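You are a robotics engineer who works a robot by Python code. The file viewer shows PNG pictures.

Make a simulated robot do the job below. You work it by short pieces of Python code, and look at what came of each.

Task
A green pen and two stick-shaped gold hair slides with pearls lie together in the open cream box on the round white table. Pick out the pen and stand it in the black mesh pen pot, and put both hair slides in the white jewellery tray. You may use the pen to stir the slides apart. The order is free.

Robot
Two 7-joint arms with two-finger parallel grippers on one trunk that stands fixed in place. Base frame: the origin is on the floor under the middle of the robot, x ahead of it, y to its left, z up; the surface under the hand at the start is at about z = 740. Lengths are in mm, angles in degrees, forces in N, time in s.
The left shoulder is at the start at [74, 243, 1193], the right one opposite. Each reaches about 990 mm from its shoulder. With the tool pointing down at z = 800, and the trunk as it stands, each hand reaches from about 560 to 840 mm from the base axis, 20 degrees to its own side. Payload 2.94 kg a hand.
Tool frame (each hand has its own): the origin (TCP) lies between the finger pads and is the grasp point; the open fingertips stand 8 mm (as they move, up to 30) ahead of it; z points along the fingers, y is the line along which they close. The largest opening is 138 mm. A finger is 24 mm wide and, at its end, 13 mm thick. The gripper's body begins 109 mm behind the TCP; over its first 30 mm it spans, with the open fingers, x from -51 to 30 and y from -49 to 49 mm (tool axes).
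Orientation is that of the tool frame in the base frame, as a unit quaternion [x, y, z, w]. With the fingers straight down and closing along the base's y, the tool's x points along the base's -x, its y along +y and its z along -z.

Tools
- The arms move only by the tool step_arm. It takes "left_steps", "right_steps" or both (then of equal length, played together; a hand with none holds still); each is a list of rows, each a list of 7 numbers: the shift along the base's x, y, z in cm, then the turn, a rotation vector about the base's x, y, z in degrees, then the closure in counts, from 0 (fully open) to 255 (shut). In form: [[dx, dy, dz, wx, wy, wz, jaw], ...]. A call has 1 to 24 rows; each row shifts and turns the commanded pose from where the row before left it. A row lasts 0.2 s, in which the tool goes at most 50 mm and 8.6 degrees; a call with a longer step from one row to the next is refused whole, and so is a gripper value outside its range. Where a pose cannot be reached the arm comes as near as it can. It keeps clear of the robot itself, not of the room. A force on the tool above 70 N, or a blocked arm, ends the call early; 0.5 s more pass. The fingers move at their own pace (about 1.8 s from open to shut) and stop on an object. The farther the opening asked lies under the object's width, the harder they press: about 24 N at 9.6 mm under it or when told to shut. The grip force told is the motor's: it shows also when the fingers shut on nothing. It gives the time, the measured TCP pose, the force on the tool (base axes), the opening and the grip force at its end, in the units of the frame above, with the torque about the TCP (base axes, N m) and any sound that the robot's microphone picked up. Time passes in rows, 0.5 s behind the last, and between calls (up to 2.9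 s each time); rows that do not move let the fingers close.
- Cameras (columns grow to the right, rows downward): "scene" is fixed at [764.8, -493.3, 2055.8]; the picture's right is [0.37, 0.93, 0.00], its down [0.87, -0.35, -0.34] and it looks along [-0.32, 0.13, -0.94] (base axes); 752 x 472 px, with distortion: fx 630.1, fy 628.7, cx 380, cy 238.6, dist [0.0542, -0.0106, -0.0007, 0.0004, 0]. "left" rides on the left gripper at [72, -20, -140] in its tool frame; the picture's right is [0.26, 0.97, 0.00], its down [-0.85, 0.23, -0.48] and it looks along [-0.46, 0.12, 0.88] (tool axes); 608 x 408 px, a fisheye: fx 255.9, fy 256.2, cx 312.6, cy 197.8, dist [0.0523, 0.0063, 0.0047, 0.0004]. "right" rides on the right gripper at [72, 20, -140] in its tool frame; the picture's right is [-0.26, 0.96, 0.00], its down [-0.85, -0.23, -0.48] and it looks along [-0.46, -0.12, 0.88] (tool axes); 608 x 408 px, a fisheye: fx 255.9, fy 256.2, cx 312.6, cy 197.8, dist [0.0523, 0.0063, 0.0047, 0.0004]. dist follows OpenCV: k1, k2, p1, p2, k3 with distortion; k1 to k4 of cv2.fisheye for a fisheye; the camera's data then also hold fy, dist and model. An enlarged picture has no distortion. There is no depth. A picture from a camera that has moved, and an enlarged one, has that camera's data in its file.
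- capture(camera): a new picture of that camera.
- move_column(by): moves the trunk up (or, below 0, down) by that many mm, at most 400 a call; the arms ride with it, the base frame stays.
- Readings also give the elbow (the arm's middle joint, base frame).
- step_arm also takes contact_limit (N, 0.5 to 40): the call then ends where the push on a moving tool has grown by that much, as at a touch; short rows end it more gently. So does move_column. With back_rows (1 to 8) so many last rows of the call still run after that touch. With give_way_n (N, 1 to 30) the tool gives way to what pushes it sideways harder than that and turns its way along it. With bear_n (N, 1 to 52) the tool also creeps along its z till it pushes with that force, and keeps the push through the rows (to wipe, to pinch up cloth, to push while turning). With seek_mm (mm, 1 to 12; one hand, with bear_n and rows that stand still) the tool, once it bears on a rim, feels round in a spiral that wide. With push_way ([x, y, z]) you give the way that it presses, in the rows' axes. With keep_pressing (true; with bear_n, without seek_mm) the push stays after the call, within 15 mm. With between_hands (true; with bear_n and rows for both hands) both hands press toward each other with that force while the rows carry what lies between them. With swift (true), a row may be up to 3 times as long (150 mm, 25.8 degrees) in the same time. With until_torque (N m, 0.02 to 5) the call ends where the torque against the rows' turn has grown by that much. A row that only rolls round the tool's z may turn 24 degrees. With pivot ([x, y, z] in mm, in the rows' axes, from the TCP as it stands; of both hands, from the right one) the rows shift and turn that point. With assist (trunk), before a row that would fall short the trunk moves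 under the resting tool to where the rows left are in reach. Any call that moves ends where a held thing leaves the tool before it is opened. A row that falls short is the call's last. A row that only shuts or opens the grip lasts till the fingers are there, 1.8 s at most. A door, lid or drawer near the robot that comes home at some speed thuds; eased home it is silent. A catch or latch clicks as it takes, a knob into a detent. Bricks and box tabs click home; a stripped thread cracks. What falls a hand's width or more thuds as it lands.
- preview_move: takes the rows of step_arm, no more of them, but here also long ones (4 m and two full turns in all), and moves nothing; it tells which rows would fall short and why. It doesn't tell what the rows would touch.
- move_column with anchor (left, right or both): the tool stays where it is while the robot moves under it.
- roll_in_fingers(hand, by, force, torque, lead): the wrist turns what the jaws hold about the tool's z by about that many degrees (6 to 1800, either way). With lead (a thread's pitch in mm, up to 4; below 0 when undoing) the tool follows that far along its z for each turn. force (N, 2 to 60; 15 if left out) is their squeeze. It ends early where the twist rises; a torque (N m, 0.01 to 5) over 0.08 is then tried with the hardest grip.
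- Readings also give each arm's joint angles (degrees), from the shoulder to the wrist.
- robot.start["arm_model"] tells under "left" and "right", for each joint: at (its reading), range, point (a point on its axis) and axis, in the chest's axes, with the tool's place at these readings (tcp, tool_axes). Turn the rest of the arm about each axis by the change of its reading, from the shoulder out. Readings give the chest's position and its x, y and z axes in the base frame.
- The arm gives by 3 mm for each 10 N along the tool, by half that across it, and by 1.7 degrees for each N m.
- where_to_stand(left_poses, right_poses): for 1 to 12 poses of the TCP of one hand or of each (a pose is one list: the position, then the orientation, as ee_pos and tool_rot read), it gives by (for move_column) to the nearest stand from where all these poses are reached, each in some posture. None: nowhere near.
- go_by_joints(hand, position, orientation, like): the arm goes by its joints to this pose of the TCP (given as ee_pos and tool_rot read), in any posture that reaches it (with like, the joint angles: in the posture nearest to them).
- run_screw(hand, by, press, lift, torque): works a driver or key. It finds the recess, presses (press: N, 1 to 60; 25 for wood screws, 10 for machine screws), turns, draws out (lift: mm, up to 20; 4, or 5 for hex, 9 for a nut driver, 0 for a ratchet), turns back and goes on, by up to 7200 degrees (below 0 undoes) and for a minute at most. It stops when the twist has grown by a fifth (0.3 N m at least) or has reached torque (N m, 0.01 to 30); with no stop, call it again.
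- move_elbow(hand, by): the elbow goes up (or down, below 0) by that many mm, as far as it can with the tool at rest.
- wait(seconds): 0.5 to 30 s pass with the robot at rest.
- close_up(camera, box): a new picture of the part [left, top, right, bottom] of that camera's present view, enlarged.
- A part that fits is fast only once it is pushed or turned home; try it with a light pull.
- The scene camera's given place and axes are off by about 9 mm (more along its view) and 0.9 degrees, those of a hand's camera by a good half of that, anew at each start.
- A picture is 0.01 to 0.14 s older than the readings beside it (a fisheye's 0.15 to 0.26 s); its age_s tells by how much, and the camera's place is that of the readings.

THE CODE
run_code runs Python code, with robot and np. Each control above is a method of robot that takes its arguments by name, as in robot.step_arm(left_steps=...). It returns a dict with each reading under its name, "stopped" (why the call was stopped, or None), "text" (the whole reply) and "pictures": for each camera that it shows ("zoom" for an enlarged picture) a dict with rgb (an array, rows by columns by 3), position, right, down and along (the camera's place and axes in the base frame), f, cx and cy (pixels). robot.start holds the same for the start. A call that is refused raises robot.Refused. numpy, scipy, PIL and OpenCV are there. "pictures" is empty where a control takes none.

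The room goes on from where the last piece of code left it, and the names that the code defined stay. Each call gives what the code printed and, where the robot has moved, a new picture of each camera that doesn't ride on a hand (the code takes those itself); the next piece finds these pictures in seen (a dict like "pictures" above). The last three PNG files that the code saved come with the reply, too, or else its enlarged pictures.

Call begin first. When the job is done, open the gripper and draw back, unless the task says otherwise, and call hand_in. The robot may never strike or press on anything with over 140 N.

Request:
begin()

```text
The code runs in /workdir/runs/start0.
t: 0.0
left_ee_pos: [426.9, -68.9, 1019.5]
left_tool_rot: [-0.001, 1.0, 0.0, -0.001]
left_wrist_force: [0.4, 0.2, -0.5]
left_torque: [-0.01, 0.03, -0.01]
left_opening: 137.8
left_grip_force: 0.0
left_joint angles: [81.6, 21.7, -49.4, 119.3, 90.4, -114.8, 110.3]
left_elbow: [443.3, 261.6, 1132.9]
right_ee_pos: [318.9, -487.5, 1085.1]
right_tool_rot: [-0.002, 1.0, 0.0, 0.0]
right_wrist_force: [0.2, -0.3, -0.2]
right_torque: [0.0, -0.03, -0.02]
right_opening: 137.8
right_grip_force: 0.0
right_joint angles: [39.7, 142.8, -34.5, 135.0, 131.9, -68.6, 16.7]
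right_elbow: [-22.6, -496.0, 1450.3]
trunk travel left (down, up): [-350.0, 384.0]
chest position: [31.1, -1.0, 1178.8]
chest axes: [[0.9963, 0.0004, -0.0854], [-0.0004, 1.0, 0.0003], [0.0854, -0.0003, 0.9963]]
at 0 s; pictures: scene
```

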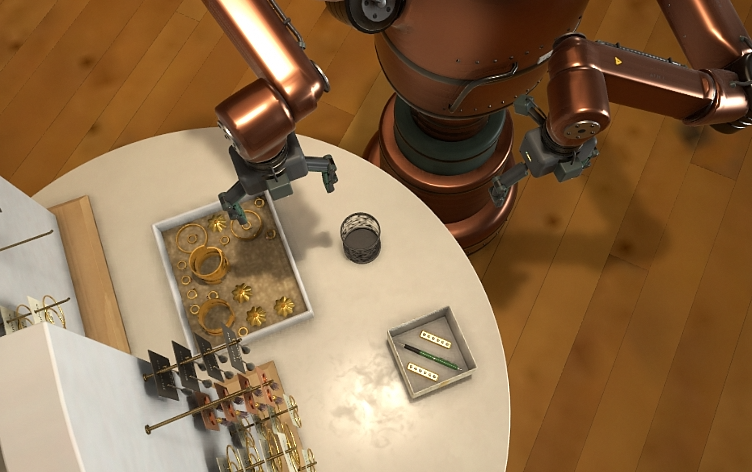

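```python
from PIL import Image
import cv2
print(robot.start.keys())
print(robot.start['pictures'].keys())
p=robot.start['pictures']['scene']
print({k:v for k,v in p.items() if k!='rgb'})
r=robot.close_up(camera='scene',box=[370,290,495,410]); Image.fromarray(r['pictures']['zoom']['rgb']).save('a.png')
print({k:v for k,v in r['pictures']['zoom'].items() if k!='rgb'}, r['pictures']['zoom']['rgb'].shape)
r=robot.close_up(camera='scene',box=[140,170,400,370]); Image.fromarray(r['pictures']['zoom']['rgb']).save('b.png')
l=robot.capture(camera='left'); rr=robot.capture(camera='right')
print({k:v for k,v in l['pictures']['left'].items() if k!='rgb'})
Image.fromarray(np.vstack([l['pictures']['left']['rgb'],rr['pictures']['right']['rgb']])).save('c.png')
print(robot.start['arm_model'])
```

```text
dict_keys(['stopped', 'text', 't', 'left_ee_pos', 'left_tool_rot', 'left_wrist_force', 'left_torque', 'left_opening', 'left_grip_force', 'left_joint angles', 'left_elbow', 'right_ee_pos', 'right_tool_rot', 'right_wrist_force', 'right_torque', 'right_opening', 'right_grip_force', 'right_joint angles', 'right_elbow', 'trunk travel left (down, up)', 'chest position', 'chest axes', 'pictures', 'arm_model'])
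dict_keys(['scene', 'right', 'left'])
{'position': array([ 764.8, -493.3, 2055.8]), 'right': array([0.371 , 0.9286, 0.    ]), 'down': array([ 0.8725, -0.3486, -0.3424]), 'along': array([-0.318 ,  0.127 , -0.9395]), 'f': 630.1, 'cx': 380.0, 'cy': 238.6, 'fy': 628.7, 'dist': array([ 0.0542, -0.0106, -0.0007,  0.0004,  0.    ]), 'model': 'radial', 'age_s': 0.131}
{'position': array([ 764.8, -493.3, 2055.8]), 'right': array([0.371 , 0.9286, 0.    ]), 'down': array([ 0.8725, -0.3486, -0.3424]), 'along': array([-0.318 ,  0.127 , -0.9395]), 'f': 2480.0, 'cx': 169.7, 'cy': -202.4, 'age_s': 0.131} (472, 752, 3)
{'position': array([ 352.8,  -88.9, 1157.8]), 'right': array([-2.624e-01,  9.649e-01, -9.000e-04]), 'down': array([0.848 , 0.2311, 0.4769]), 'along': array([ 0.4604,  0.1244, -0.8789]), 'f': 255.9, 'cx': 312.6, 'cy': 197.8, 'fy': 256.2, 'dist': array([0.0523, 0.0063, 0.0047, 0.0004]), 'model': 'fisheye', 'age_s': 0.185}
{'left': {'at': [81.63, 21.65, -49.35, 119.33, 90.45, -114.81, 110.35], 'range': [[-66.0, 170.0], [-23.0, 147.0], [-147.0, 147.0], [2.0, 144.0], [-164.0, 164.0], [-115.0, 115.0], [-172.0, 172.0]], 'point': [[19.7, 175.3, 0.0], [41.3, 243.8, 17.8], [152.1, 256.9, 4.9], [415.5, 258.8, -13.2], [406.4, 153.8, 32.9], [385.5, -69.0, 130.1], [390.2, -69.0, 75.4]], 'axis': [[0.0, -0.9554, -0.2952], [0.1453, -0.2921, 0.9453], [-0.9864, -0.1172, 0.1154], [-0.0601, -0.3967, -0.916], [0.3496, 0.8512, -0.3915], [-0.9345, 0.3469, -0.0804], [-0.0855, 0.0004, 0.9963]], 'slides': [False, False, False, False, False, False, False], 'tcp': [407.5, -69.1, -125.9], 'tool_axes': [[-0.9963, -0.0009, -0.0855], [-0.0008, 1.0, -0.0005], [0.0855, -0.0004, -0.9963]]}, 'right': {'at': [39.67, 142.84, -34.47, 135.0, 131.95, -68.61, 16.71], 'range': [[-66.0, 170.0], [-23.0, 147.0], [-147.0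, 147.0], [2.0, 144.0], [-164.0, 164.0], [-115.0, 115.0], [-172.0, 172.0]], 'point': [[19.7, -174.5, 0.1], [33.6, -247.0, 5.0], [-8.2, -319.3, 80.1], [-76.3, -496.3, 263.7], [37.8, -487.0, 252.8], [272.7, -486.6, 186.9], [277.4, -486.7, 132.1]], 'axis': [[-0.0001, -0.9552, 0.2958], [-0.7696, -0.1888, -0.61], [-0.3723, -0.6434, 0.6689], [0.0078, 0.7185, 0.6955], [0.9195, 0.2682, -0.2874], [0.287, -0.9576, 0.0249], [0.0853, -0.0003, -0.9964]], 'slides': [False, False, False, False, False, False, False], 'tcp': [294.6, -486.7, -69.2], 'tool_axes': [[-0.9964, -0.0006, -0.0853], [-0.0005, 1.0, -0.0004], [0.0853, -0.0003, -0.9964]]}}
at 0 s; pictures: a.png, b.png, c.png
```

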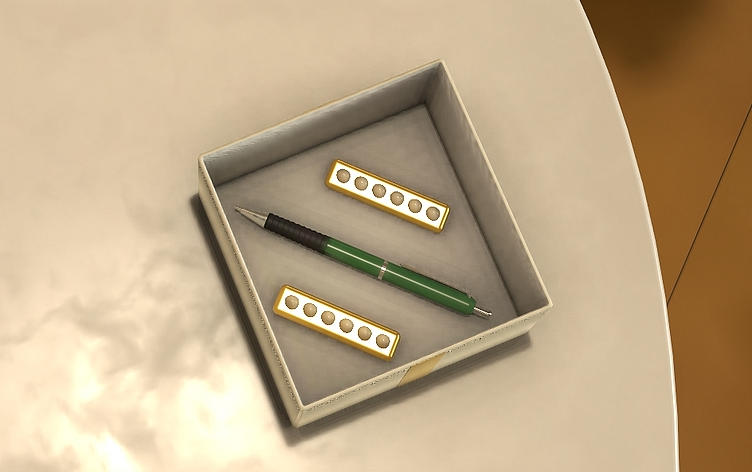

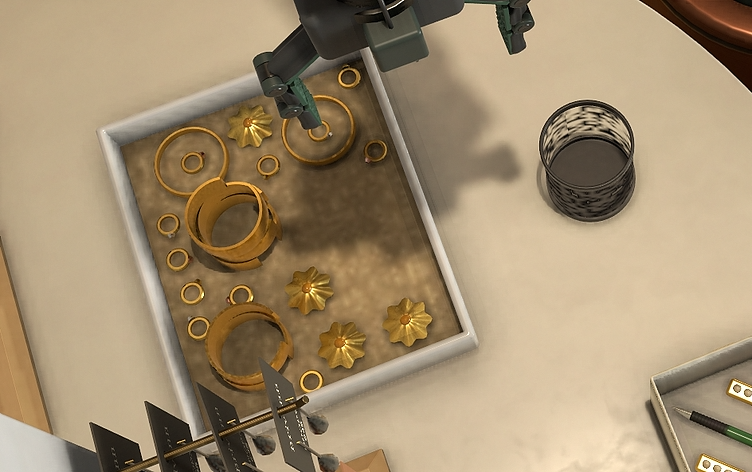

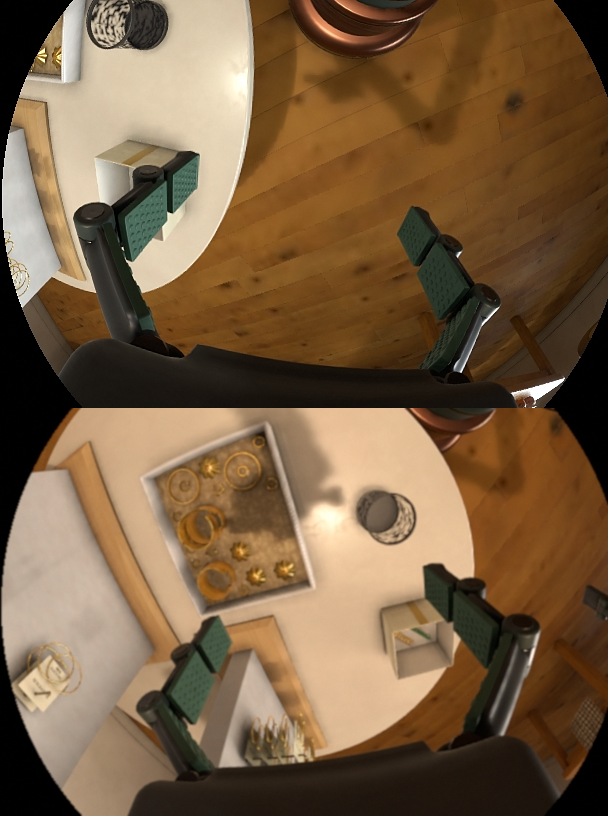

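```python
from scipy.spatial.transform import Rotation as R
np.set_printoptions(precision=1,suppress=True,linewidth=150)
def ray(p,u,v):
    f=p['f']; fy=p.get('fy',f)
    K=np.array([[f,0,p['cx']],[0,fy,p['cy']],[0,0,1.]])
    pt=np.array([[[u,v]]],float)
    m=p.get('model')
    if m=='fisheye': x,y=cv2.fisheye.undistortPoints(pt,K,np.array(p['dist'],float))[0,0]
    elif m=='radial': x,y=cv2.undistortPoints(pt,K,np.array(p['dist'],float))[0,0]
    else: x,y=(u-p['cx'])/f,(v-p['cy'])/fy
    d=x*np.array(p['right'])+y*np.array(p['down'])+np.array(p['along'])
    return np.array(p['position'],float),d/np.linalg.norm(d)
def onz(p,u,v,z):
    o,d=ray(p,u,v); return o+d*(z-o[2])/d[2]
def proj(p,X):
    X=np.atleast_2d(np.array(X,float))-p['position']
    c=np.stack([X@p['right'],X@p['down'],X@p['along']],1)
    f=p['f']; fy=p.get('fy',f)
    K=np.array([[f,0,p['cx']],[0,fy,p['cy']],[0,0,1.]])
    m=p.get('model')
    if m=='fisheye': return cv2.fisheye.projectPoints(c[None],np.zeros(3),np.zeros(3),K,np.array(p['dist'],float))[0][0]
    if m=='radial': return cv2.projectPoints(c,np.zeros(3),np.zeros(3),K,np.array(p['dist'],float))[0][:,0]
    return np.stack([f*c[:,0]/c[:,2]+p['cx'],fy*c[:,1]/c[:,2]+p['cy']],1)
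def tri(*obs):
    A=np.zeros((3,3));b=np.zeros(3);rs=[]
    for p,u,v in obs:
        o,d=ray(p,u,v);M=np.eye(3)-np.outer(d,d);A+=M;b+=M@o;rs.append((o,M))
    X=np.linalg.solve(A,b)
    return X,[round(float(np.linalg.norm(M@(X-o))),1) for o,M in rs]
S0=robot.start['pictures']['scene']
zb=robot.close_up(camera='scene',box=[370,290,495,410])['pictures']['zoom']
zt=r['pictures']['zoom']
L0=l['pictures']['left'];R0=rr['pictures']['right']
print('box rim')
for uv in [(200,157),(442,61),(552,306),(301,407)]: print(onz(zb,*uv,790))
print('floor')
for uv in [(426,104),(218,184)]: print(onz(zb,*uv,743))
print('pen',onz(zb,235,208,748),onz(zb,492,316,748))
print('slide1',onz(zb,343,176,750),onz(zb,433,214,750))
print('slide2',onz(zb,292,302,750),onz(zb,383,341,750))
print('pot',onz(zt,587,144,840),onz(zt,590,178,742))
print('tray');
for uv in [(98,130),(364,47),(478,345)]: print(onz(zt,*uv,775))
print(tri((zb,200,157),(R0,382,606-408)))
print(tri((zb,301,407),(R0,398,678-408)))
print(tri((zt,587,144),(R0,392,520-408),(L0,110,18)))
print(tri((zt,478,345),(R0,316,588-408)))
print(tri((zt,98,130),(R0,141,477-408)))
```

```text
box rim
[ 525.5 -380.9  790. ]
[ 525.4 -244.3  790. ]
[ 662.1 -244.2  790. ]
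[ 661.  -381.4  790. ]
floor
[ 535.  -252.8  743. ]
[ 533.6 -373.3  743. ]
pen [ 549.7 -370.2  748. ] [ 651.7 -267.2  748. ]
slide1 [ 555.5 -310.7  750. ] [ 591.8 -274.5  750. ]
slide2 [ 606.6 -361.5  750. ] [ 642.6 -325.4  750. ]
pot [ 323.  -360.3  840. ] [ 320.2 -359.3  742. ]
tray
[ 118.6 -768.3  775. ]
[ 129.9 -513.4  775. ]
[ 439.9 -510.3  775. ]
(array([ 522. , -386. ,  767.7]), [7.1, 7.1])
(array([ 665.3, -388. ,  839.3]), [2.3, 2.3])
(array([ 329.9, -365. ,  851.6]), [4.1, 4.9, 1.2])
(array([ 441.5, -511.8,  782.2]), [1.6, 1.6])
(array([ 132.9, -761.5,  790.5]), [6.4, 6.4])
at 0 s; pictures: 006_zoom.png
```

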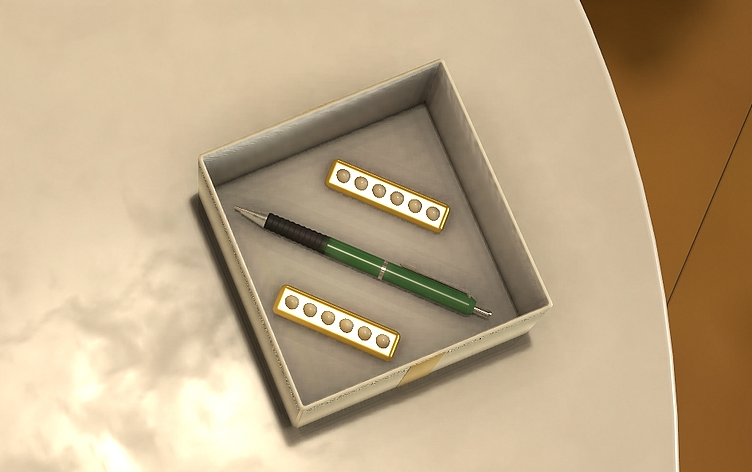

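```python
RD=R.from_quat([0,1,0,0])
def ori(yaw,tilt=0):
    # tilt>0: tool z leans toward tool +x
    return R.from_euler('z',yaw,degrees=True)*RD*R.from_euler('y',tilt,degrees=True)
state={'last':robot.start,'jaw':{'left':0,'right':0}}
def pose(h='right'):
    s=state['last']; return np.array(s[h+'_ee_pos'],float),R.from_quat(s[h+'_tool_rot'])
def rows_to(P,Q,h='right',jaw=None,step=35,rstep=6.5,frm=None):
    p,q=frm if frm is not None else pose(h)
    if P is None: P=p
    if Q is None: Q=q
    d=np.array(P,float)-p; w=(Q*q.inv()).as_rotvec(degrees=True)
    n=int(max(1,np.ceil(np.linalg.norm(d)/step),np.ceil(np.linalg.norm(w)/rstep)))
    j=state['jaw'][h] if jaw is None else jaw
    return [[*(d/n/10),*(w/n),j] for _ in range(n)]
def rep(r,h='right'):
    q=R.from_quat(r[h+'_tool_rot'])
    print('t',r['t'],'stop',r['stopped'],'pos',r[h+'_ee_pos'],'z',np.round(q.apply([0,0,1]),3).tolist(),'y',np.round(q.apply([0,1,0]),3).tolist(),'F',r[h+'_wrist_force'],'open',r[h+'_opening'],'grip',r[h+'_grip_force'],'J',r[h+'_joint angles'],'elb',r[h+'_elbow'])
    for k in r:
        if 'sound' in k or 'heard' in k: print(k,r[k])
def run(rows,h='right',quiet=False,**kw):
    rows=[[float(x) for x in r[:6]]+[int(r[6])] for r in rows]
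    for i in range(0,len(rows),24):
        r=robot.step_arm(**{h+'_steps':rows[i:i+24]},**kw)
        state['last']=r; state['jaw'][h]=rows[i:i+24][-1][6]
        if r['stopped']: break
    if not quiet: rep(r,h)
    return r
def go(P=None,Q=None,h='right',jaw=None,step=35,rstep=6.5,**kw):
    return run(rows_to(P,Q,h,jaw,step,rstep),h,**kw)
def prev(P=None,Q=None,h='right',frm=None):
    rows=rows_to(P,Q,h,None,50,8.5,frm)
    if len(rows)>24: rows=rows_to(P,Q,h,None,100,17,frm)
    r=robot.preview_move(**{h+'_steps':[[float(x) for x in r] for r in rows]}); print(r['text']); return r
def cap(c,name=None):
    p=robot.capture(camera=c)['pictures'][c]
    if name: Image.fromarray(p['rgb']).save(name)
    return p
def zoom(c,box,name=None):
    p=robot.close_up(camera=c,box=[int(b) for b in box])['pictures']['zoom']
    if name: Image.fromarray(p['rgb']).save(name)
    return p
# obstacles
print(tri((S0,47,325),(R0,252,650-408)))
for uv in [(148,430),(145,377),(240,339),(272,384),(295,405),(47,325)]: print(uv,onz(S0,*uv,900),onz(S0,*uv,1000),onz(S0,*uv,1100))
prev([560,-340,1000],ori(45))
prev([560,-340,1000],ori(-135))
```

```text
(array([ 400.4, -735.1, 1045.6]), [160.1, 160.1])
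(148, 430) [ 553.9 -844.   900. ] [ 572.1 -813.6 1000. ] [ 590.4 -783.3 1100. ]
(145, 377) [ 463.2 -826.5  900. ] [ 489.3 -797.7 1000. ] [ 515.4 -768.8 1100. ]
(240, 339) [ 461.  -649.2  900. ] [ 487.3 -635.7 1000. ] [ 513.6 -622.3 1100. ]
(272, 384) [ 560.2 -620.3  900. ] [ 577.9 -609.3 1000. ] [ 595.6 -598.3 1100. ]
(295, 405) [ 610.1 -594.   900. ] [ 623.5 -585.2 1000. ] [ 636.9 -576.5 1100. ]
(47, 325) [ 304.1 -967.2  900. ] [ 344.  -926.2 1000. ] [ 383.9 -885.2 1100. ]
every row is in reach
every row is in reach
at 0 s; pictures: scene
```

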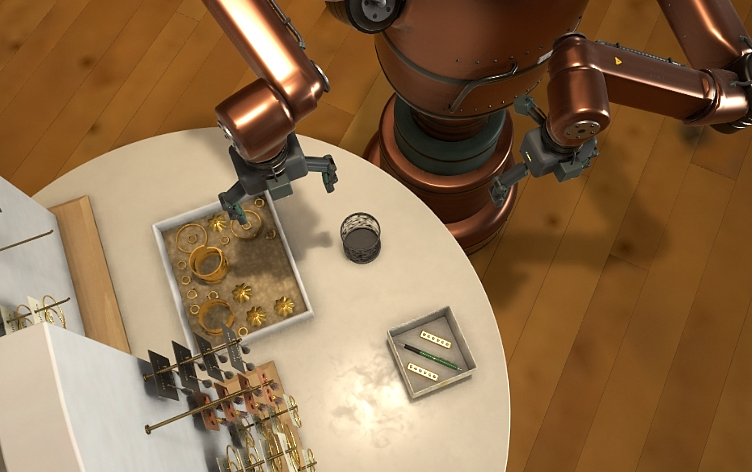

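```python
r=go([560,-350,960],ori(45))
print(r['text'])
A1=cap('right','a.png')
```

```text
t 2.5 stop None pos [556.5, -348.9, 963.4] z [-0.004, 0.0, -1.0] y [-0.704, 0.71, 0.003] F [-0.6, 0.0, 0.7] open 137.8 grip 0.0 J [57.4, 72.4, -40.0, 114.9, 89.2, -101.0, 8.2] elb [276.3, -557.2, 1157.8]
t: 2.5
left_ee_pos: [426.3, -71.1, 1018.7]
left_tool_rot: [-0.001, 1.0, 0.001, -0.001]
left_wrist_force: [0.2, -0.8, 0.1]
left_torque: [-0.03, -0.03, -0.01]
left_opening: 137.8
left_grip_force: 0.1
left_joint angles: [81.7, 21.6, -49.4, 119.2, 90.4, -114.8, 110.3]
left_elbow: [445.4, 258.5, 1130.8]
right_ee_pos: [556.5, -348.9, 963.4]
right_tool_rot: [-0.381, 0.925, 0.001, -0.002]
right_wrist_force: [-0.6, 0.0, 0.7]
right_torque: [0.02, -0.06, -0.01]
right_opening: 137.8
right_grip_force: 0.0
right_joint angles: [57.4, 72.4, -40.0, 114.9, 89.2, -101.0, 8.2]
right_elbow: [276.3, -557.2, 1157.8]
right joints allow a turn about the tool's z of: [160.0, -180.0]
trunk travel left (down, up): [-350.0, 384.0]
chest position: [30.8, -1.2, 1178.7]
chest axes: [[0.9964, 0.0, -0.0851], [0.0001, 1.0, 0.0006], [0.0851, -0.0006, 0.9964]]
at 2 s; pictures: scene, a.png
```

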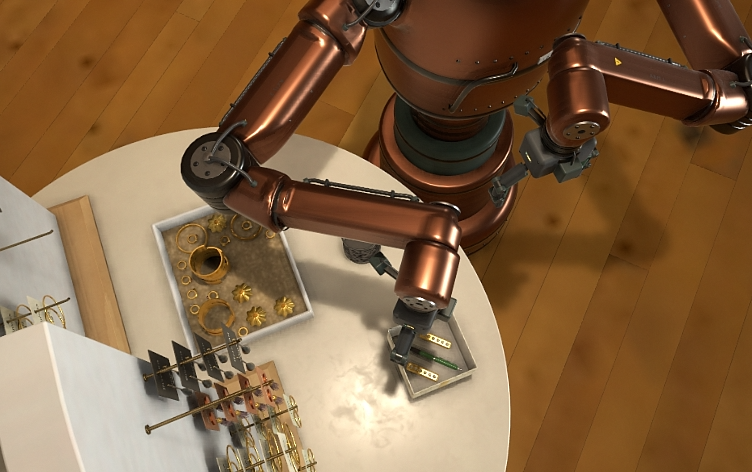

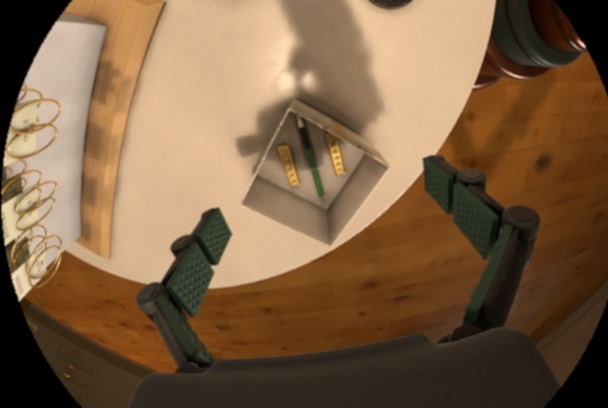

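```python
def wait(s=0.5,h='right'):
    r=robot.wait(seconds=s); state['last']=r; rep(r,h); return r
wait()
A1=cap('right')
Z1=zoom('right',[220,90,410,255],'a.png')
print({k:v for k,v in Z1.items() if k!='rgb'},Z1['rgb'].shape)
```

```text
t 3.0 stop None pos [557.8, -347.7, 963.0] z [-0.001, 0.002, -1.0] y [-0.702, 0.713, 0.002] F [-0.1, -0.3, -0.6] open 137.8 grip 0.1 J [57.3, 72.5, -39.9, 115.0, 89.1, -100.8, 8.2] elb [271.0, -559.7, 1156.9]
{'position': array([ 492.2, -385. , 1102.3]), 'right': array([-0.5,  0.9, -0. ]), 'down': array([0.8, 0.4, 0.5]), 'along': array([ 0.4,  0.2, -0.9]), 'f': 746.5, 'cx': 295.4, 'cy': 388.4, 'age_s': 0.188} (608, 608, 3)
at 3 s; pictures: scene, a.png
```

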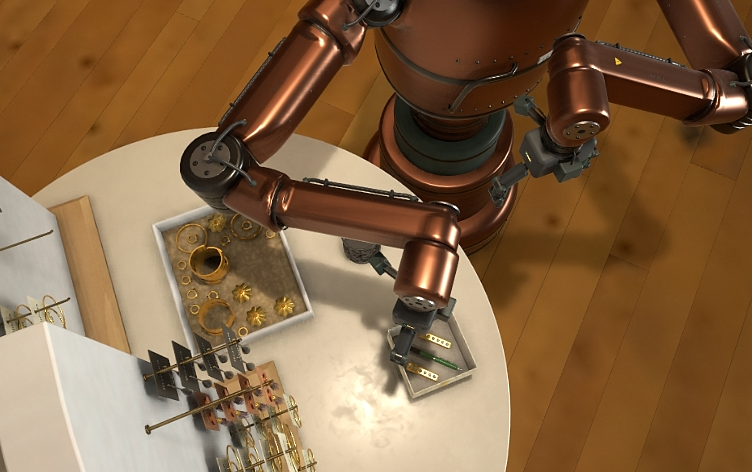

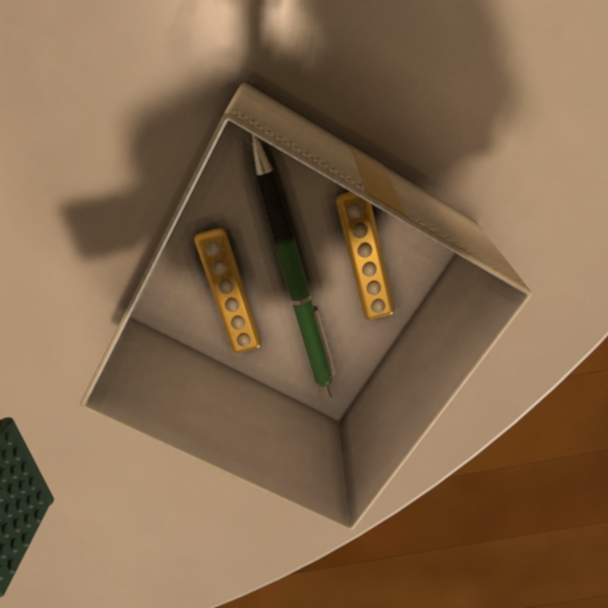

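```python
r=go([665,-270,940],ori(45),jaw=200)
wait(1.0)
A2=cap('right','b.png')
c=proj(A2,[597,-312,780])[0]; print(c)
Z2=zoom('right',[c[0]-105,max(0,c[1]-105),c[0]+105,c[1]+105],'a.png')
Lp=cap('left','c.png')
```

```text
t 4.3 stop None pos [665.2, -272.6, 940.4] z [-0.0, -0.004, -1.0] y [-0.707, 0.707, -0.003] F [0.4, -0.4, -0.5] open 39.5 grip 1.1 J [68.4, 53.1, -48.3, 92.5, 80.0, -102.3, 4.2] elb [371.1, -465.3, 1129.3]
t 5.4 stop None pos [665.4, -272.8, 939.9] z [0.002, -0.006, -1.0] y [-0.706, 0.708, -0.006] F [-0.4, -0.8, 0.1] open 29.9 grip 0.1 J [68.3, 53.2, -48.3, 92.8, 79.8, -102.2, 4.3] elb [367.5, -465.5, 1128.3]
[313.9  65.1]
at 5 s; pictures: scene, b.png, a.png, c.png
```

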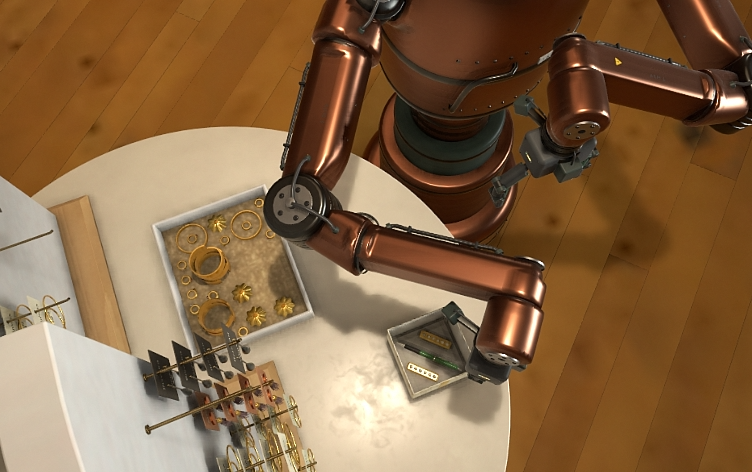

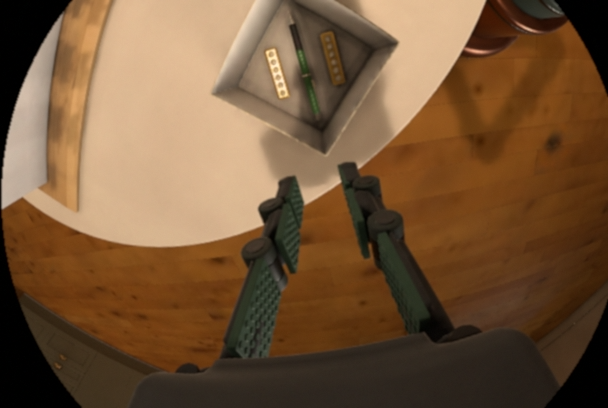

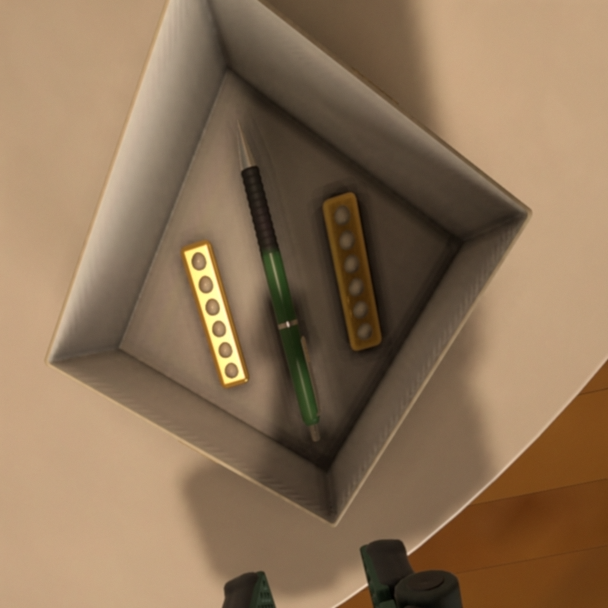

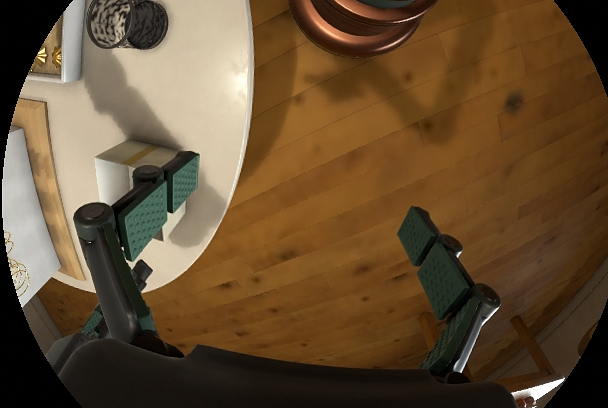

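```python
F={
'rim(+x,-y)':[(Z1,83,404),(Z2,47,361),(zb,301,407)],
'rim(+x,+y)':[(Z1,352,527),(Z2,334,524),(zb,552,306)],
'rim(-x,+y)':[(Z1,530,293),(Z2,531,211),(zb,442,61)],
'floor(+x,+y)':[(Z1,342,421),(Z2,329,470)],
'floor(-x,+y)':[(Z1,455,254),(Z2,462,241),(zb,426,104)],
'pen ring':[(Z1,302,301),(Z2,288,325),(zb,384,270)],
'pen cone base':[(Z1,264,172),(Z2,249,167),(zb,267,221)],
'pen click':[(Z1,330,395),(Z2,316,440),(zb,491,316)],
's2 p1':[(Z1,213,249),(Z2,199,261),(zb,292,302)],
's2 p6':[(Z1,244,339),(Z2,232,370),(zb,383,341)],
's1 p1':[(Z1,356,211),(Z2,341,215),(zb,343,176)],
's1 p6':[(Z1,378,306),(Z2,364,331),(zb,433,214)],
}
for k,o in F.items(): print(k,tri(*o[:2]),tri(*o))
```

```text
rim(+x,-y) (array([ 665.9, -386.5,  836.8]), [0.3, 0.3]) (array([ 665.1, -386. ,  838.4]), [0.7, 0.3, 0.4])
rim(+x,+y) (array([ 666.4, -257.6,  836.3]), [0.1, 0.1]) (array([ 666.4, -256. ,  835.9]), [1.3, 1.5, 2.8])
rim(-x,+y) (array([ 537.6, -257.6,  836.8]), [0.1, 0.1]) (array([ 536.5, -256.2,  836.7]), [1.8, 1.6, 3.4])
floor(+x,+y) (array([ 665.4, -257.4,  744.6]), [0.2, 0.2]) (array([ 665.4, -257.4,  744.6]), [0.2, 0.2])
floor(-x,+y) (array([ 547.6, -267.3,  779.2]), [3.9, 3.9]) (array([ 545.8, -265.5,  782.9]), [7.1, 1.1, 6.4])
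pen ring (array([ 612.3, -313.6,  750.8]), [0.1, 0.1]) (array([ 610.8, -313.1,  756.3]), [1.7, 1.2, 2.1])
pen cone base (array([ 565.7, -360.2,  749.4]), [0.3, 0.3]) (array([ 564.8, -359.3,  755.5]), [1.6, 1.4, 1.8])
pen click (array([ 654.5, -272. ,  745. ]), [0.1, 0.1]) (array([ 652.7, -271.3,  749.7]), [2.0, 1.7, 3.4])
s2 p1 (array([ 609.9, -364.3,  750.8]), [0.5, 0.5]) (array([ 608.3, -363.4,  757.1]), [1.7, 1.2, 1.5])
s2 p6 (array([ 645.2, -328.9,  750.4]), [0.4, 0.4]) (array([ 643.6, -328.1,  755.6]), [1.9, 0.7, 2.1])
s1 p1 (array([ 560.1, -314.3,  751.2]), [0.2, 0.2]) (array([ 558.9, -313.9,  758. ]), [1.6, 2.2, 2.9])
s1 p6 (array([ 595.5, -279.1,  751.5]), [0.0, 0.0]) (array([ 594.2, -278.6,  756.5]), [2.0, 1.7, 3.3])
at 5 s; pictures: none, as the robot has not moved
```

```python
ZF=zoom('right',[170,140,490,400],'a.png'); PF=pose()
r=go([440,-300,960],ori(90),jaw=212)
wait(1.0)
A3=cap('right','b.png')
Lp=cap('left')
c=proj(Lp,[440,-300,1010])[0]; print(c)
LZ=zoom('left',[max(0,c[0]-100),max(0,c[1]-110),c[0]+100,c[1]+110],'c.png')
```

```text
t 7.6 stop None pos [437.0, -296.8, 957.9] z [-0.0, 0.003, -1.0] y [-1.0, -0.003, -0.0] F [-0.1, 0.5, -0.5] open 23.1 grip 0.0 J [50.9, 80.2, -36.0, 139.1, 94.1, -96.3, -20.5] elb [228.7, -586.4, 1173.0]
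t 8.6 stop None pos [437.2, -296.8, 958.0] z [-0.0, 0.003, -1.0] y [-1.0, -0.003, -0.0] F [-0.3, 0.2, -0.3] open 23.1 grip 0.0 J [50.9, 80.2, -36.0, 139.0, 94.1, -96.4, -20.5] elb [228.7, -586.4, 1173.0]
[ 41.4 143.4]
at 9 s; pictures: scene, a.png, b.png, c.png
```

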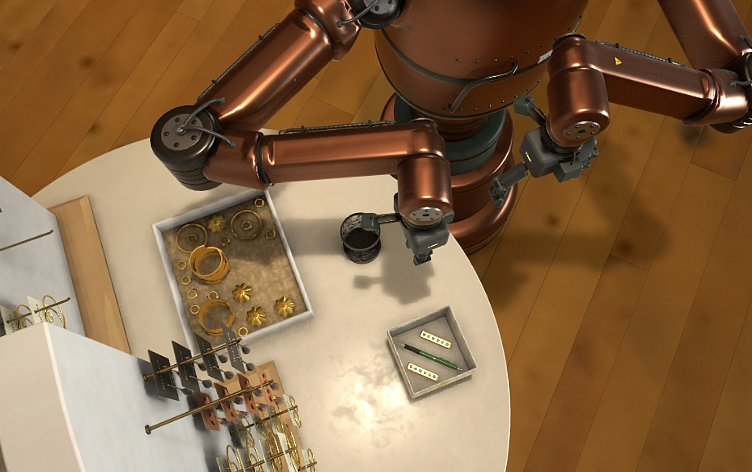

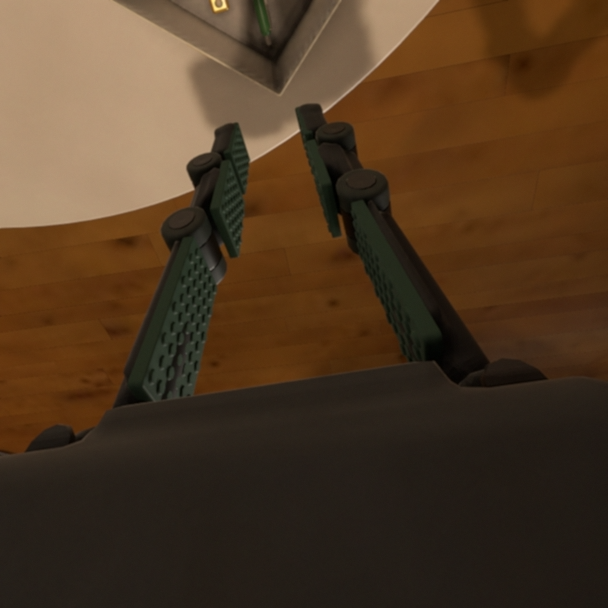

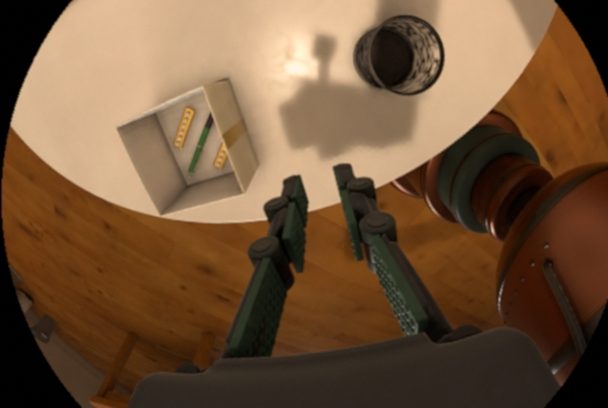

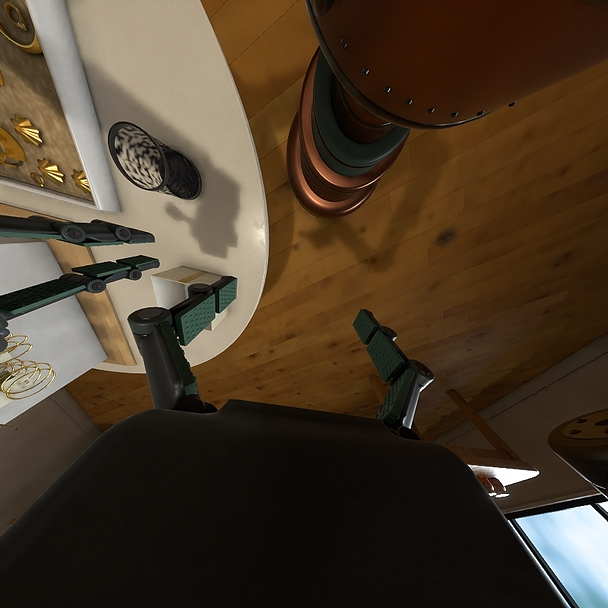

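```python
def intool(p,u,v,xt,PQ):
    o,d=ray(p,u,v); P,Q=PQ
    o=Q.inv().apply(o-P); d=Q.inv().apply(d)
    return o+d*(xt-o[0])/d[0]
def sym(p,a,b,PQ):
    P,Q=PQ
    A=np.zeros((3,3));bb=np.zeros(3)
    for uv,s in((a,1),(b,-1)):
        o,d=ray(p,*uv); o=Q.inv().apply(o-P); d=Q.inv().apply(d)
        o[1]*=s; d[1]*=s
        M=np.eye(3)-np.outer(d,d);A+=M;bb+=M@o
    return np.linalg.solve(A,bb)
for n,a,b in [('tip',(228,125),(309,105)),('j1',(204,161),(334,130)),('j2',(182,220),(362,180)),('base',(52,437),(510,368))]:
    print(n,sym(ZF,a,b,PF),intool(ZF,*a,12,PF),intool(ZF,*b,12,PF))
im=cv2.resize(LZ['rgb'][190:370,0:180],None,fx=4,fy=4,interpolation=cv2.INTER_CUBIC); Image.fromarray(im).save('a.png')
ZP=zoom('right',[345,5,455,105],'b.png')
Image.fromarray(zoom('scene',[330,195,470,285])['rgb']).save('c.png')
```

```text
tip [-17.  -28.8  82.9] [ 12.  -13.3  10.9] [12.  25.6 10.7]
j1 [-12.  -36.3  27.6] [ 12.  -20.6 -19.8] [ 12.   31.4 -19.8]
j2 [-11.2 -38.3 -23. ] [ 12.  -22.3 -55.3] [ 12.   32.9 -54.9]
base [   0.9  -44.9 -103.7] [  12.   -34.9 -109.4] [  12.    40.9 -108.9]
at 9 s; pictures: a.png, b.png, c.png
```

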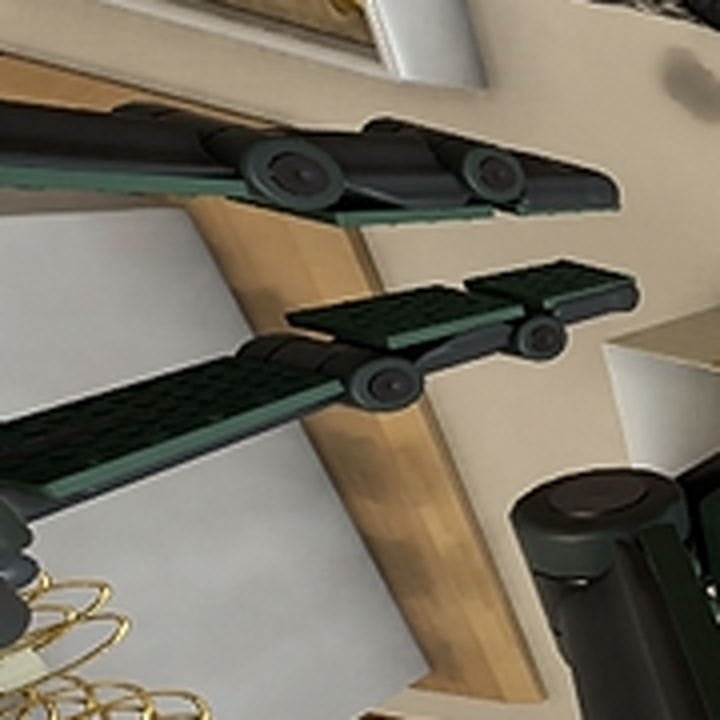

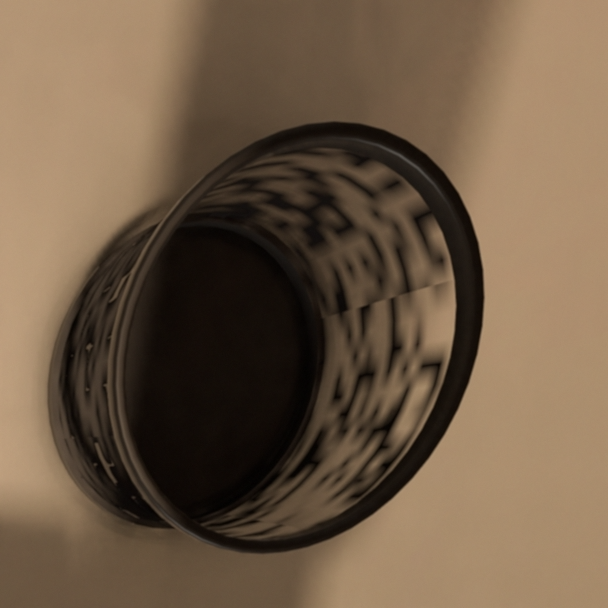

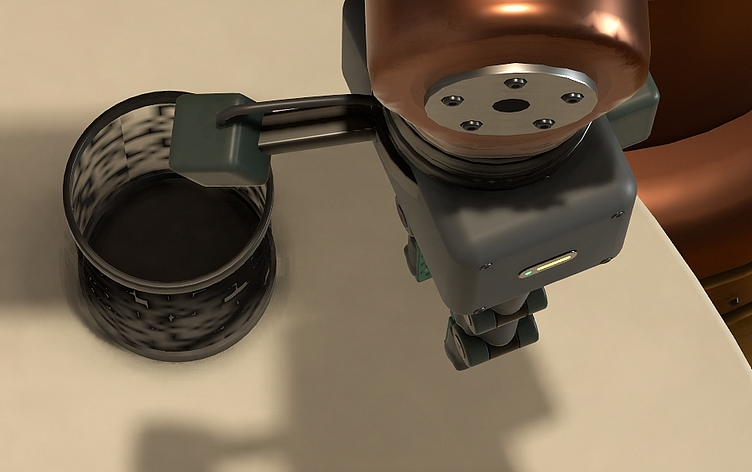

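```python
PQ=pose()
for n,uv in [('tipA in',(620,208)),('tipA out',(612,178)),('j1A',(494,175)),('j2A',(295,175)),('j2A out',(295,139)),('tipB in',(636,276)),('tipB out',(632,306)),('j1B',(543,340)),('j1B out',(543,360)),('j2B',(386,385)),('j2B out',(388,411)),('linkB out',(30,522)),('linkA out',(0,118))]:
    print(n,intool(LZ,uv[0]/4-0.375,190+uv[1]/4-0.375,-12,PQ))
views=[]
def boxview(name,half=95,X=[600,-320,790]):
    A=cap('right'); c=proj(A,X)[0]
    Z=zoom('right',[c[0]-half,max(0,c[1]-half),c[0]+half,c[1]+half],name); return Z,pose()
go([630,-340,930],ori(125),quiet=True); wait(0.7)
Z3,P3=boxview('a.png')
go([620,-330,930],ori(-30),quiet=True); wait(0.7)
Z4,P4=boxview('b.png')
go([625,-300,900],ori(45),quiet=True); wait(0.7)
Z5,P5=boxview('c.png')
```

```text
tipA in [-12.   12.3  14.6]
tipA out [-12.   22.   14.1]
j1A [-12.   24.2 -20.8]
j2A [-12.   25.6 -59.6]
j2A out [-12.   32.9 -57.1]
tipB in [-12.  -11.5  15.2]
tipB out [-12.  -21.9  11.1]
j1B [-12.  -25.1 -21.1]
j1B out [-12.  -31.4 -22.9]
j2B [-12.  -25.3 -60.4]
j2B out [-12.  -32.2 -62.2]
linkB out [ -12.   -31.9 -113.4]
linkA out [-12.   35.5 -90.3]
t 11.1 stop None pos [632.9, -341.6, 931.4] z [-0.005, -0.004, -1.0] y [-0.816, -0.578, 0.006] F [0.2, 0.8, 0.4] open 23.1 grip 0.1 J [62.3, 62.3, -45.9, 98.5, 82.2, -100.0, -79.7] elb [326.3, -514.7, 1132.7]
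t 17.2 stop None pos [624.0, -330.8, 927.3] z [-0.002, -0.001, -1.0] y [0.499, 0.867, -0.002] F [0.5, 0.0, 0.7] open 23.1 grip 0.1 J [60.0, 61.2, -43.1, 101.1, 80.9, -101.7, 77.5] elb [323.0, -515.7, 1124.1]
t 20.8 stop None pos [623.6, -299.0, 898.8] z [-0.001, 0.002, -1.0] y [-0.703, 0.711, 0.002] F [-0.2, 0.2, -0.1] open 23.1 grip 0.0 J [61.0, 59.2, -48.3, 101.9, 79.8, -97.7, 6.3] elb [334.1, -505.6, 1113.6]
at 21 s; pictures: scene, a.png, b.png, c.png
```

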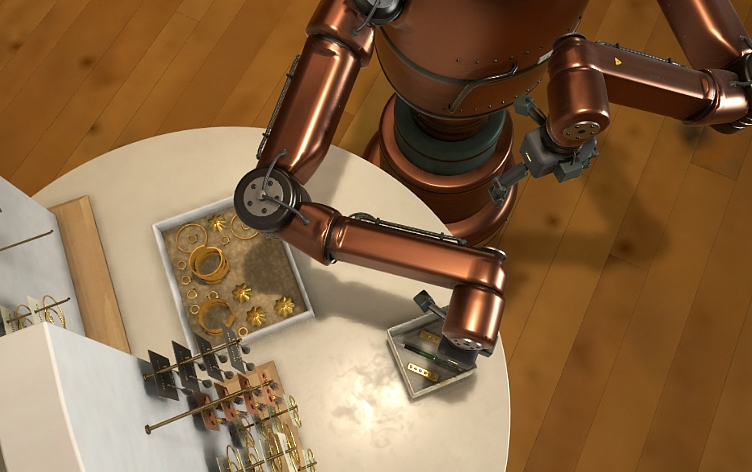

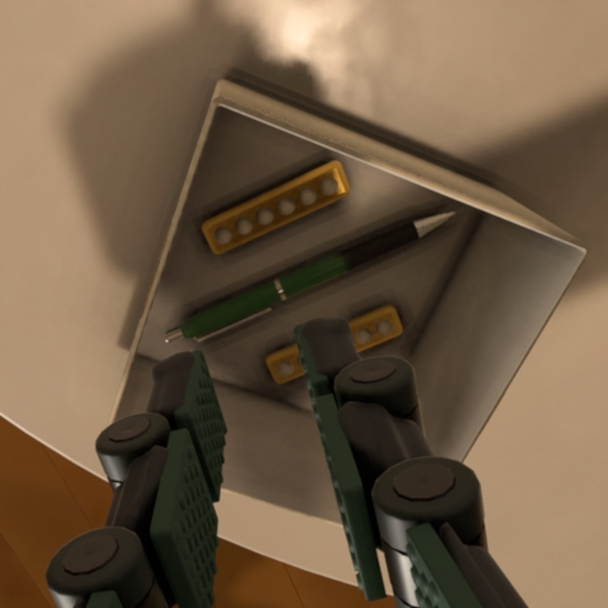

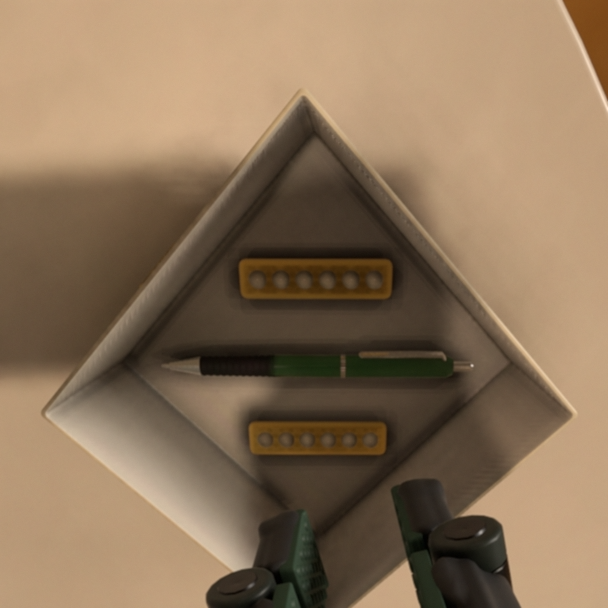

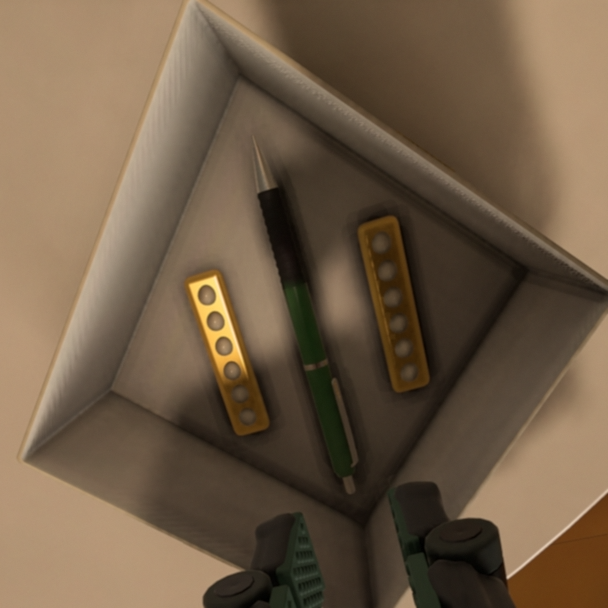

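```python
from scipy.optimize import least_squares
OB={
'rim+-':[(Z1,83,404),(Z2,47,361),(Z3,217,101),(Z5,18,459)],
'rim++':[(Z1,352,527),(Z2,334,524),(Z4,577,414)],
'rim-+':[(Z1,530,293),(Z2,531,211),(Z4,303,89)],
'rim--':[(Z1,227,117),(Z3,586,251),(Z4,42,413)],
'floor++':[(Z1,342,421),(Z2,329,470),(Z4,511,365),(Z5,364,524)],
'floor--':[(Z2,227,68),(Z4,127,361),(Z5,240,75)],
'ring':[(Z1,302,301),(Z2,288,325),(Z3,280,290),(Z4,343,366),(Z5,316,366)],
'cone':[(Z1,264,172),(Z2,249,167),(Z3,416,229),(Z4,200,366),(Z5,267,189)],
'tip':[(Z3,456,212),(Z4,161,366),(Z5,253,136)],
'click':[(Z1,330,395),(Z2,316,440),(Z3,167,338),(Z4,473,366),(Z5,351,492)],
's2p1':[(Z1,213,249),(Z2,199,261),(Z3,330,186),(Z4,265,439),(Z5,207,295)],
's2p6':[(Z1,244,339),(Z2,232,370),(Z3,224,236),(Z4,370,439),(Z5,247,416)],
's1p1':[(Z1,356,211),(Z2,341,215),(Z3,384,327),(Z4,258,280),(Z5,381,243)],
's1p6':[(Z1,378,306),(Z2,364,331),(Z3,287,368),(Z4,374,280),(Z5,408,371)],
}
def corr(p,c):
    q=dict(p); B=np.stack([p['right'],p['down'],p['along']],1)
    B2=B@R.from_rotvec(np.radians(c[3:6])).as_matrix()
    q['position']=np.array(p['position'])+B@c[:3]; q['right'],q['down'],q['along']=B2.T
    return q
keys=list(OB)
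X0=np.array([tri(*OB[k])[0] for k in keys])
def res(x):
    c=x[:6]; X=x[6:].reshape(-1,3); o=[]
    for k,Xi in zip(keys,X):
        for p,u,v in OB[k]: o+=list((proj(corr(p,c),Xi)[0]-[u,v])/1.5)
    o+=list(c[:3]/4)+list(c[3:]/0.5)
    return np.array(o)
s=least_squares(res,np.r_[np.zeros(6),X0.ravel()],loss='soft_l1')
CR=s.x[:6]; print(np.round(CR,2).tolist(),np.sqrt(np.mean(res(s.x)**2))*1.5)
W=dict(zip(keys,s.x[6:].reshape(-1,3)))
for k in keys: print(k,W[k],'t,n',np.array([W[k][0]+W[k][1],W[k][1]-W[k][0]])/2**.5)
ZFc=corr(ZF,CR)
for n,a,b in [('tip',(228,125),(309,105)),('j1',(204,161),(334,130)),('j2',(182,220),(362,180))]:
    print(n,intool(ZFc,*a,12,PF),intool(ZFc,*b,12,PF))
```

```text
[-7.88, -2.95, -1.66, 0.39, 0.27, -0.18] 1.2040794663548962
rim+- [ 665.8 -394.7  835. ] t,n [ 191.7 -749.9]
rim++ [ 666.3 -265.2  833.6] t,n [ 283.6 -658.6]
rim-+ [ 536.2 -266.1  835.9] t,n [ 190.9 -567.3]
rim-- [ 536.9 -394.5  836.6] t,n [ 100.7 -658.6]
floor++ [ 663.4 -266.1  744.7] t,n [ 280.9 -657.2]
floor-- [ 537.6 -394.1  742.3] t,n [ 101.5 -658.8]
ring [ 610.8 -322.1  748.4] t,n [ 204.2 -659.7]
cone [ 564.2 -369.1  747.8] t,n [ 138.  -659.9]
tip [ 551.6 -381.4  747.5] t,n [ 120.4 -659.8]
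click [ 652.8 -280.1  744.4] t,n [ 263.5 -659.6]
s2p1 [ 608.4 -372.8  749.4] t,n [ 166.6 -693.9]
s2p6 [ 643.8 -337.1  749. ] t,n [ 216.8 -693.6]
s1p1 [ 558.4 -322.9  749.8] t,n [ 166.5 -623.1]
s1p6 [ 593.7 -287.5  749.8] t,n [ 216.5 -623.1]
tip [ 12.  -22.3  26.6] [12.  20.6 26.6]
j1 [ 12.  -30.3  -7.8] [12.  26.8 -7.4]
j2 [ 12.  -32.2 -47. ] [ 12.   28.3 -46.4]
at 21 s; pictures: none, as the robot has not moved
```

```python
def tn(t,n,z): return np.array([(t-n)/2**.5,(t+n)/2**.5,z])
def totn(P): return np.array([(P[0]+P[1])/2**.5,(P[1]-P[0])/2**.5,P[2]])
def settle(P,Q,h='right',tol=0.8,n=3,**kw):
    for i in range(n):
        p,q=pose(h)
        e=np.linalg.norm(np.array(P)-p); a=np.degrees((Q*q.inv()).magnitude())
        if e<tol and a<0.35: break
        rows=rows_to(P,Q,h); rows+= [[0]*6+[rows[-1][6]]]*2
        r=run(rows,h,quiet=True,**kw)
        if r['stopped']: break
    rep(state['last'],h); print('tn',totn(pose(h)[0]))
go(tn(221,-659.2,885),ori(45),jaw=216,quiet=True); wait(0.8)
settle(tn(221,-659.2,885),ori(45))
r=go(tn(221,-659.2,815),ori(45),step=12,contact_limit=5)
settle(tn(221,-659.2,815),ori(45),contact_limit=5)
Z6,P6=boxview('a.png',X=tn(205,-659,760),half=110)
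print(proj(corr(Z6,CR),[W['ring'],W['click'],W['tip']]))
```

```text
t 22.9 stop None pos [622.4, -310.2, 883.0] z [-0.001, 0.002, -1.0] y [-0.711, 0.704, 0.002] F [0.2, -1.0, 0.3] open 21.6 grip 0.0 J [59.3, 59.8, -48.5, 101.5, 78.8, -96.2, 4.4] elb [324.4, -510.2, 1109.8]
t 24.9 stop None pos [622.9, -312.0, 883.1] z [-0.003, 0.001, -1.0] y [-0.709, 0.705, 0.003] F [-0.1, 0.2, 0.0] open 21.6 grip 0.1 J [59.3, 60.0, -48.4, 101.5, 79.0, -96.3, 4.3] elb [326.1, -512.4, 1109.1]
tn [ 219.8 -661.1  883.1]
t 28.1 stop None pos [622.8, -310.4, 815.3] z [-0.005, 0.002, -1.0] y [-0.702, 0.713, 0.005] F [0.4, 0.0, 0.6] open 21.6 grip 0.1 J [55.3, 57.4, -52.1, 99.0, 73.9, -90.3, 3.7] elb [322.2, -505.7, 1082.0]
t 30.5 stop None pos [623.0, -312.9, 814.9] z [-0.003, -0.003, -1.0] y [-0.704, 0.71, -0.0] F [0.1, 0.1, 0.3] open 21.6 grip 0.1 J [55.4, 57.3, -52.3, 98.4, 73.8, -90.4, 3.2] elb [320.2, -501.8, 1079.1]
tn [ 219.3 -661.8  814.9]
[[322.9 338.4]
 [358.9 472.1]
 [251.9  71.1]]
at 31 s; pictures: scene, a.png
```

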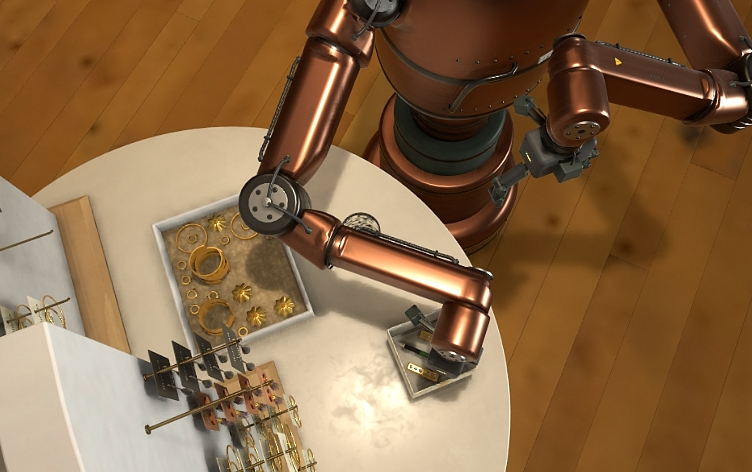

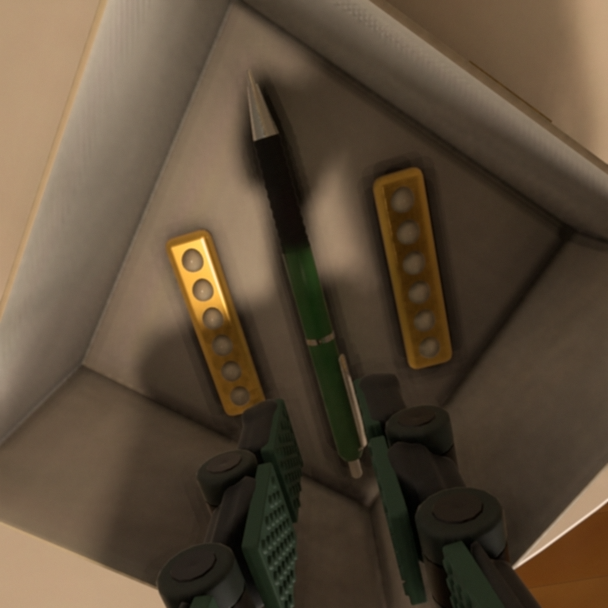

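```python
def nudge(dt=0,dn=0,dz=0,n=1,hold=0,jaw=None,h='right',**kw):
    d=tn(dt,dn,dz)/10/n; j=state['jaw'][h] if jaw is None else jaw
    r=run([[*d,0,0,0,j]]*n+[[0]*6+[j]]*hold,h,**kw); print('tn',totn(pose(h)[0])); return r
nudge(1,2.8,-25,n=5,contact_limit=4)
wait(0.6); print(totn(pose()[0]))
Z7,P7=boxview('a.png',X=tn(215,-659,760),half=80)
print(proj(corr(Z7,CR),[W['ring'],W['click'],W['tip']]))
```

```text
t 32.0 stop None pos [621.5, -310.0, 788.9] z [-0.003, -0.003, -1.0] y [-0.706, 0.708, -0.0] F [0.1, -0.2, -0.4] open 21.6 grip 0.1 J [54.0, 55.9, -53.4, 97.2, 71.7, -88.5, 3.0] elb [320.9, -499.8, 1070.1]
tn [ 220.3 -658.7  788.9]
t 32.6 stop None pos [621.5, -309.7, 788.8] z [-0.003, -0.003, -1.0] y [-0.706, 0.708, -0.0] F [-0.3, -0.4, 0.4] open 21.6 grip 0.1 J [53.9, 55.9, -53.4, 97.3, 71.7, -88.4, 3.0] elb [320.9, -499.8, 1070.1]
[ 220.5 -658.5  788.8]
[[ 324.8  273. ]
 [ 387.6  494.7]
 [ 195.7 -192.5]]
at 33 s; pictures: scene, a.png
```

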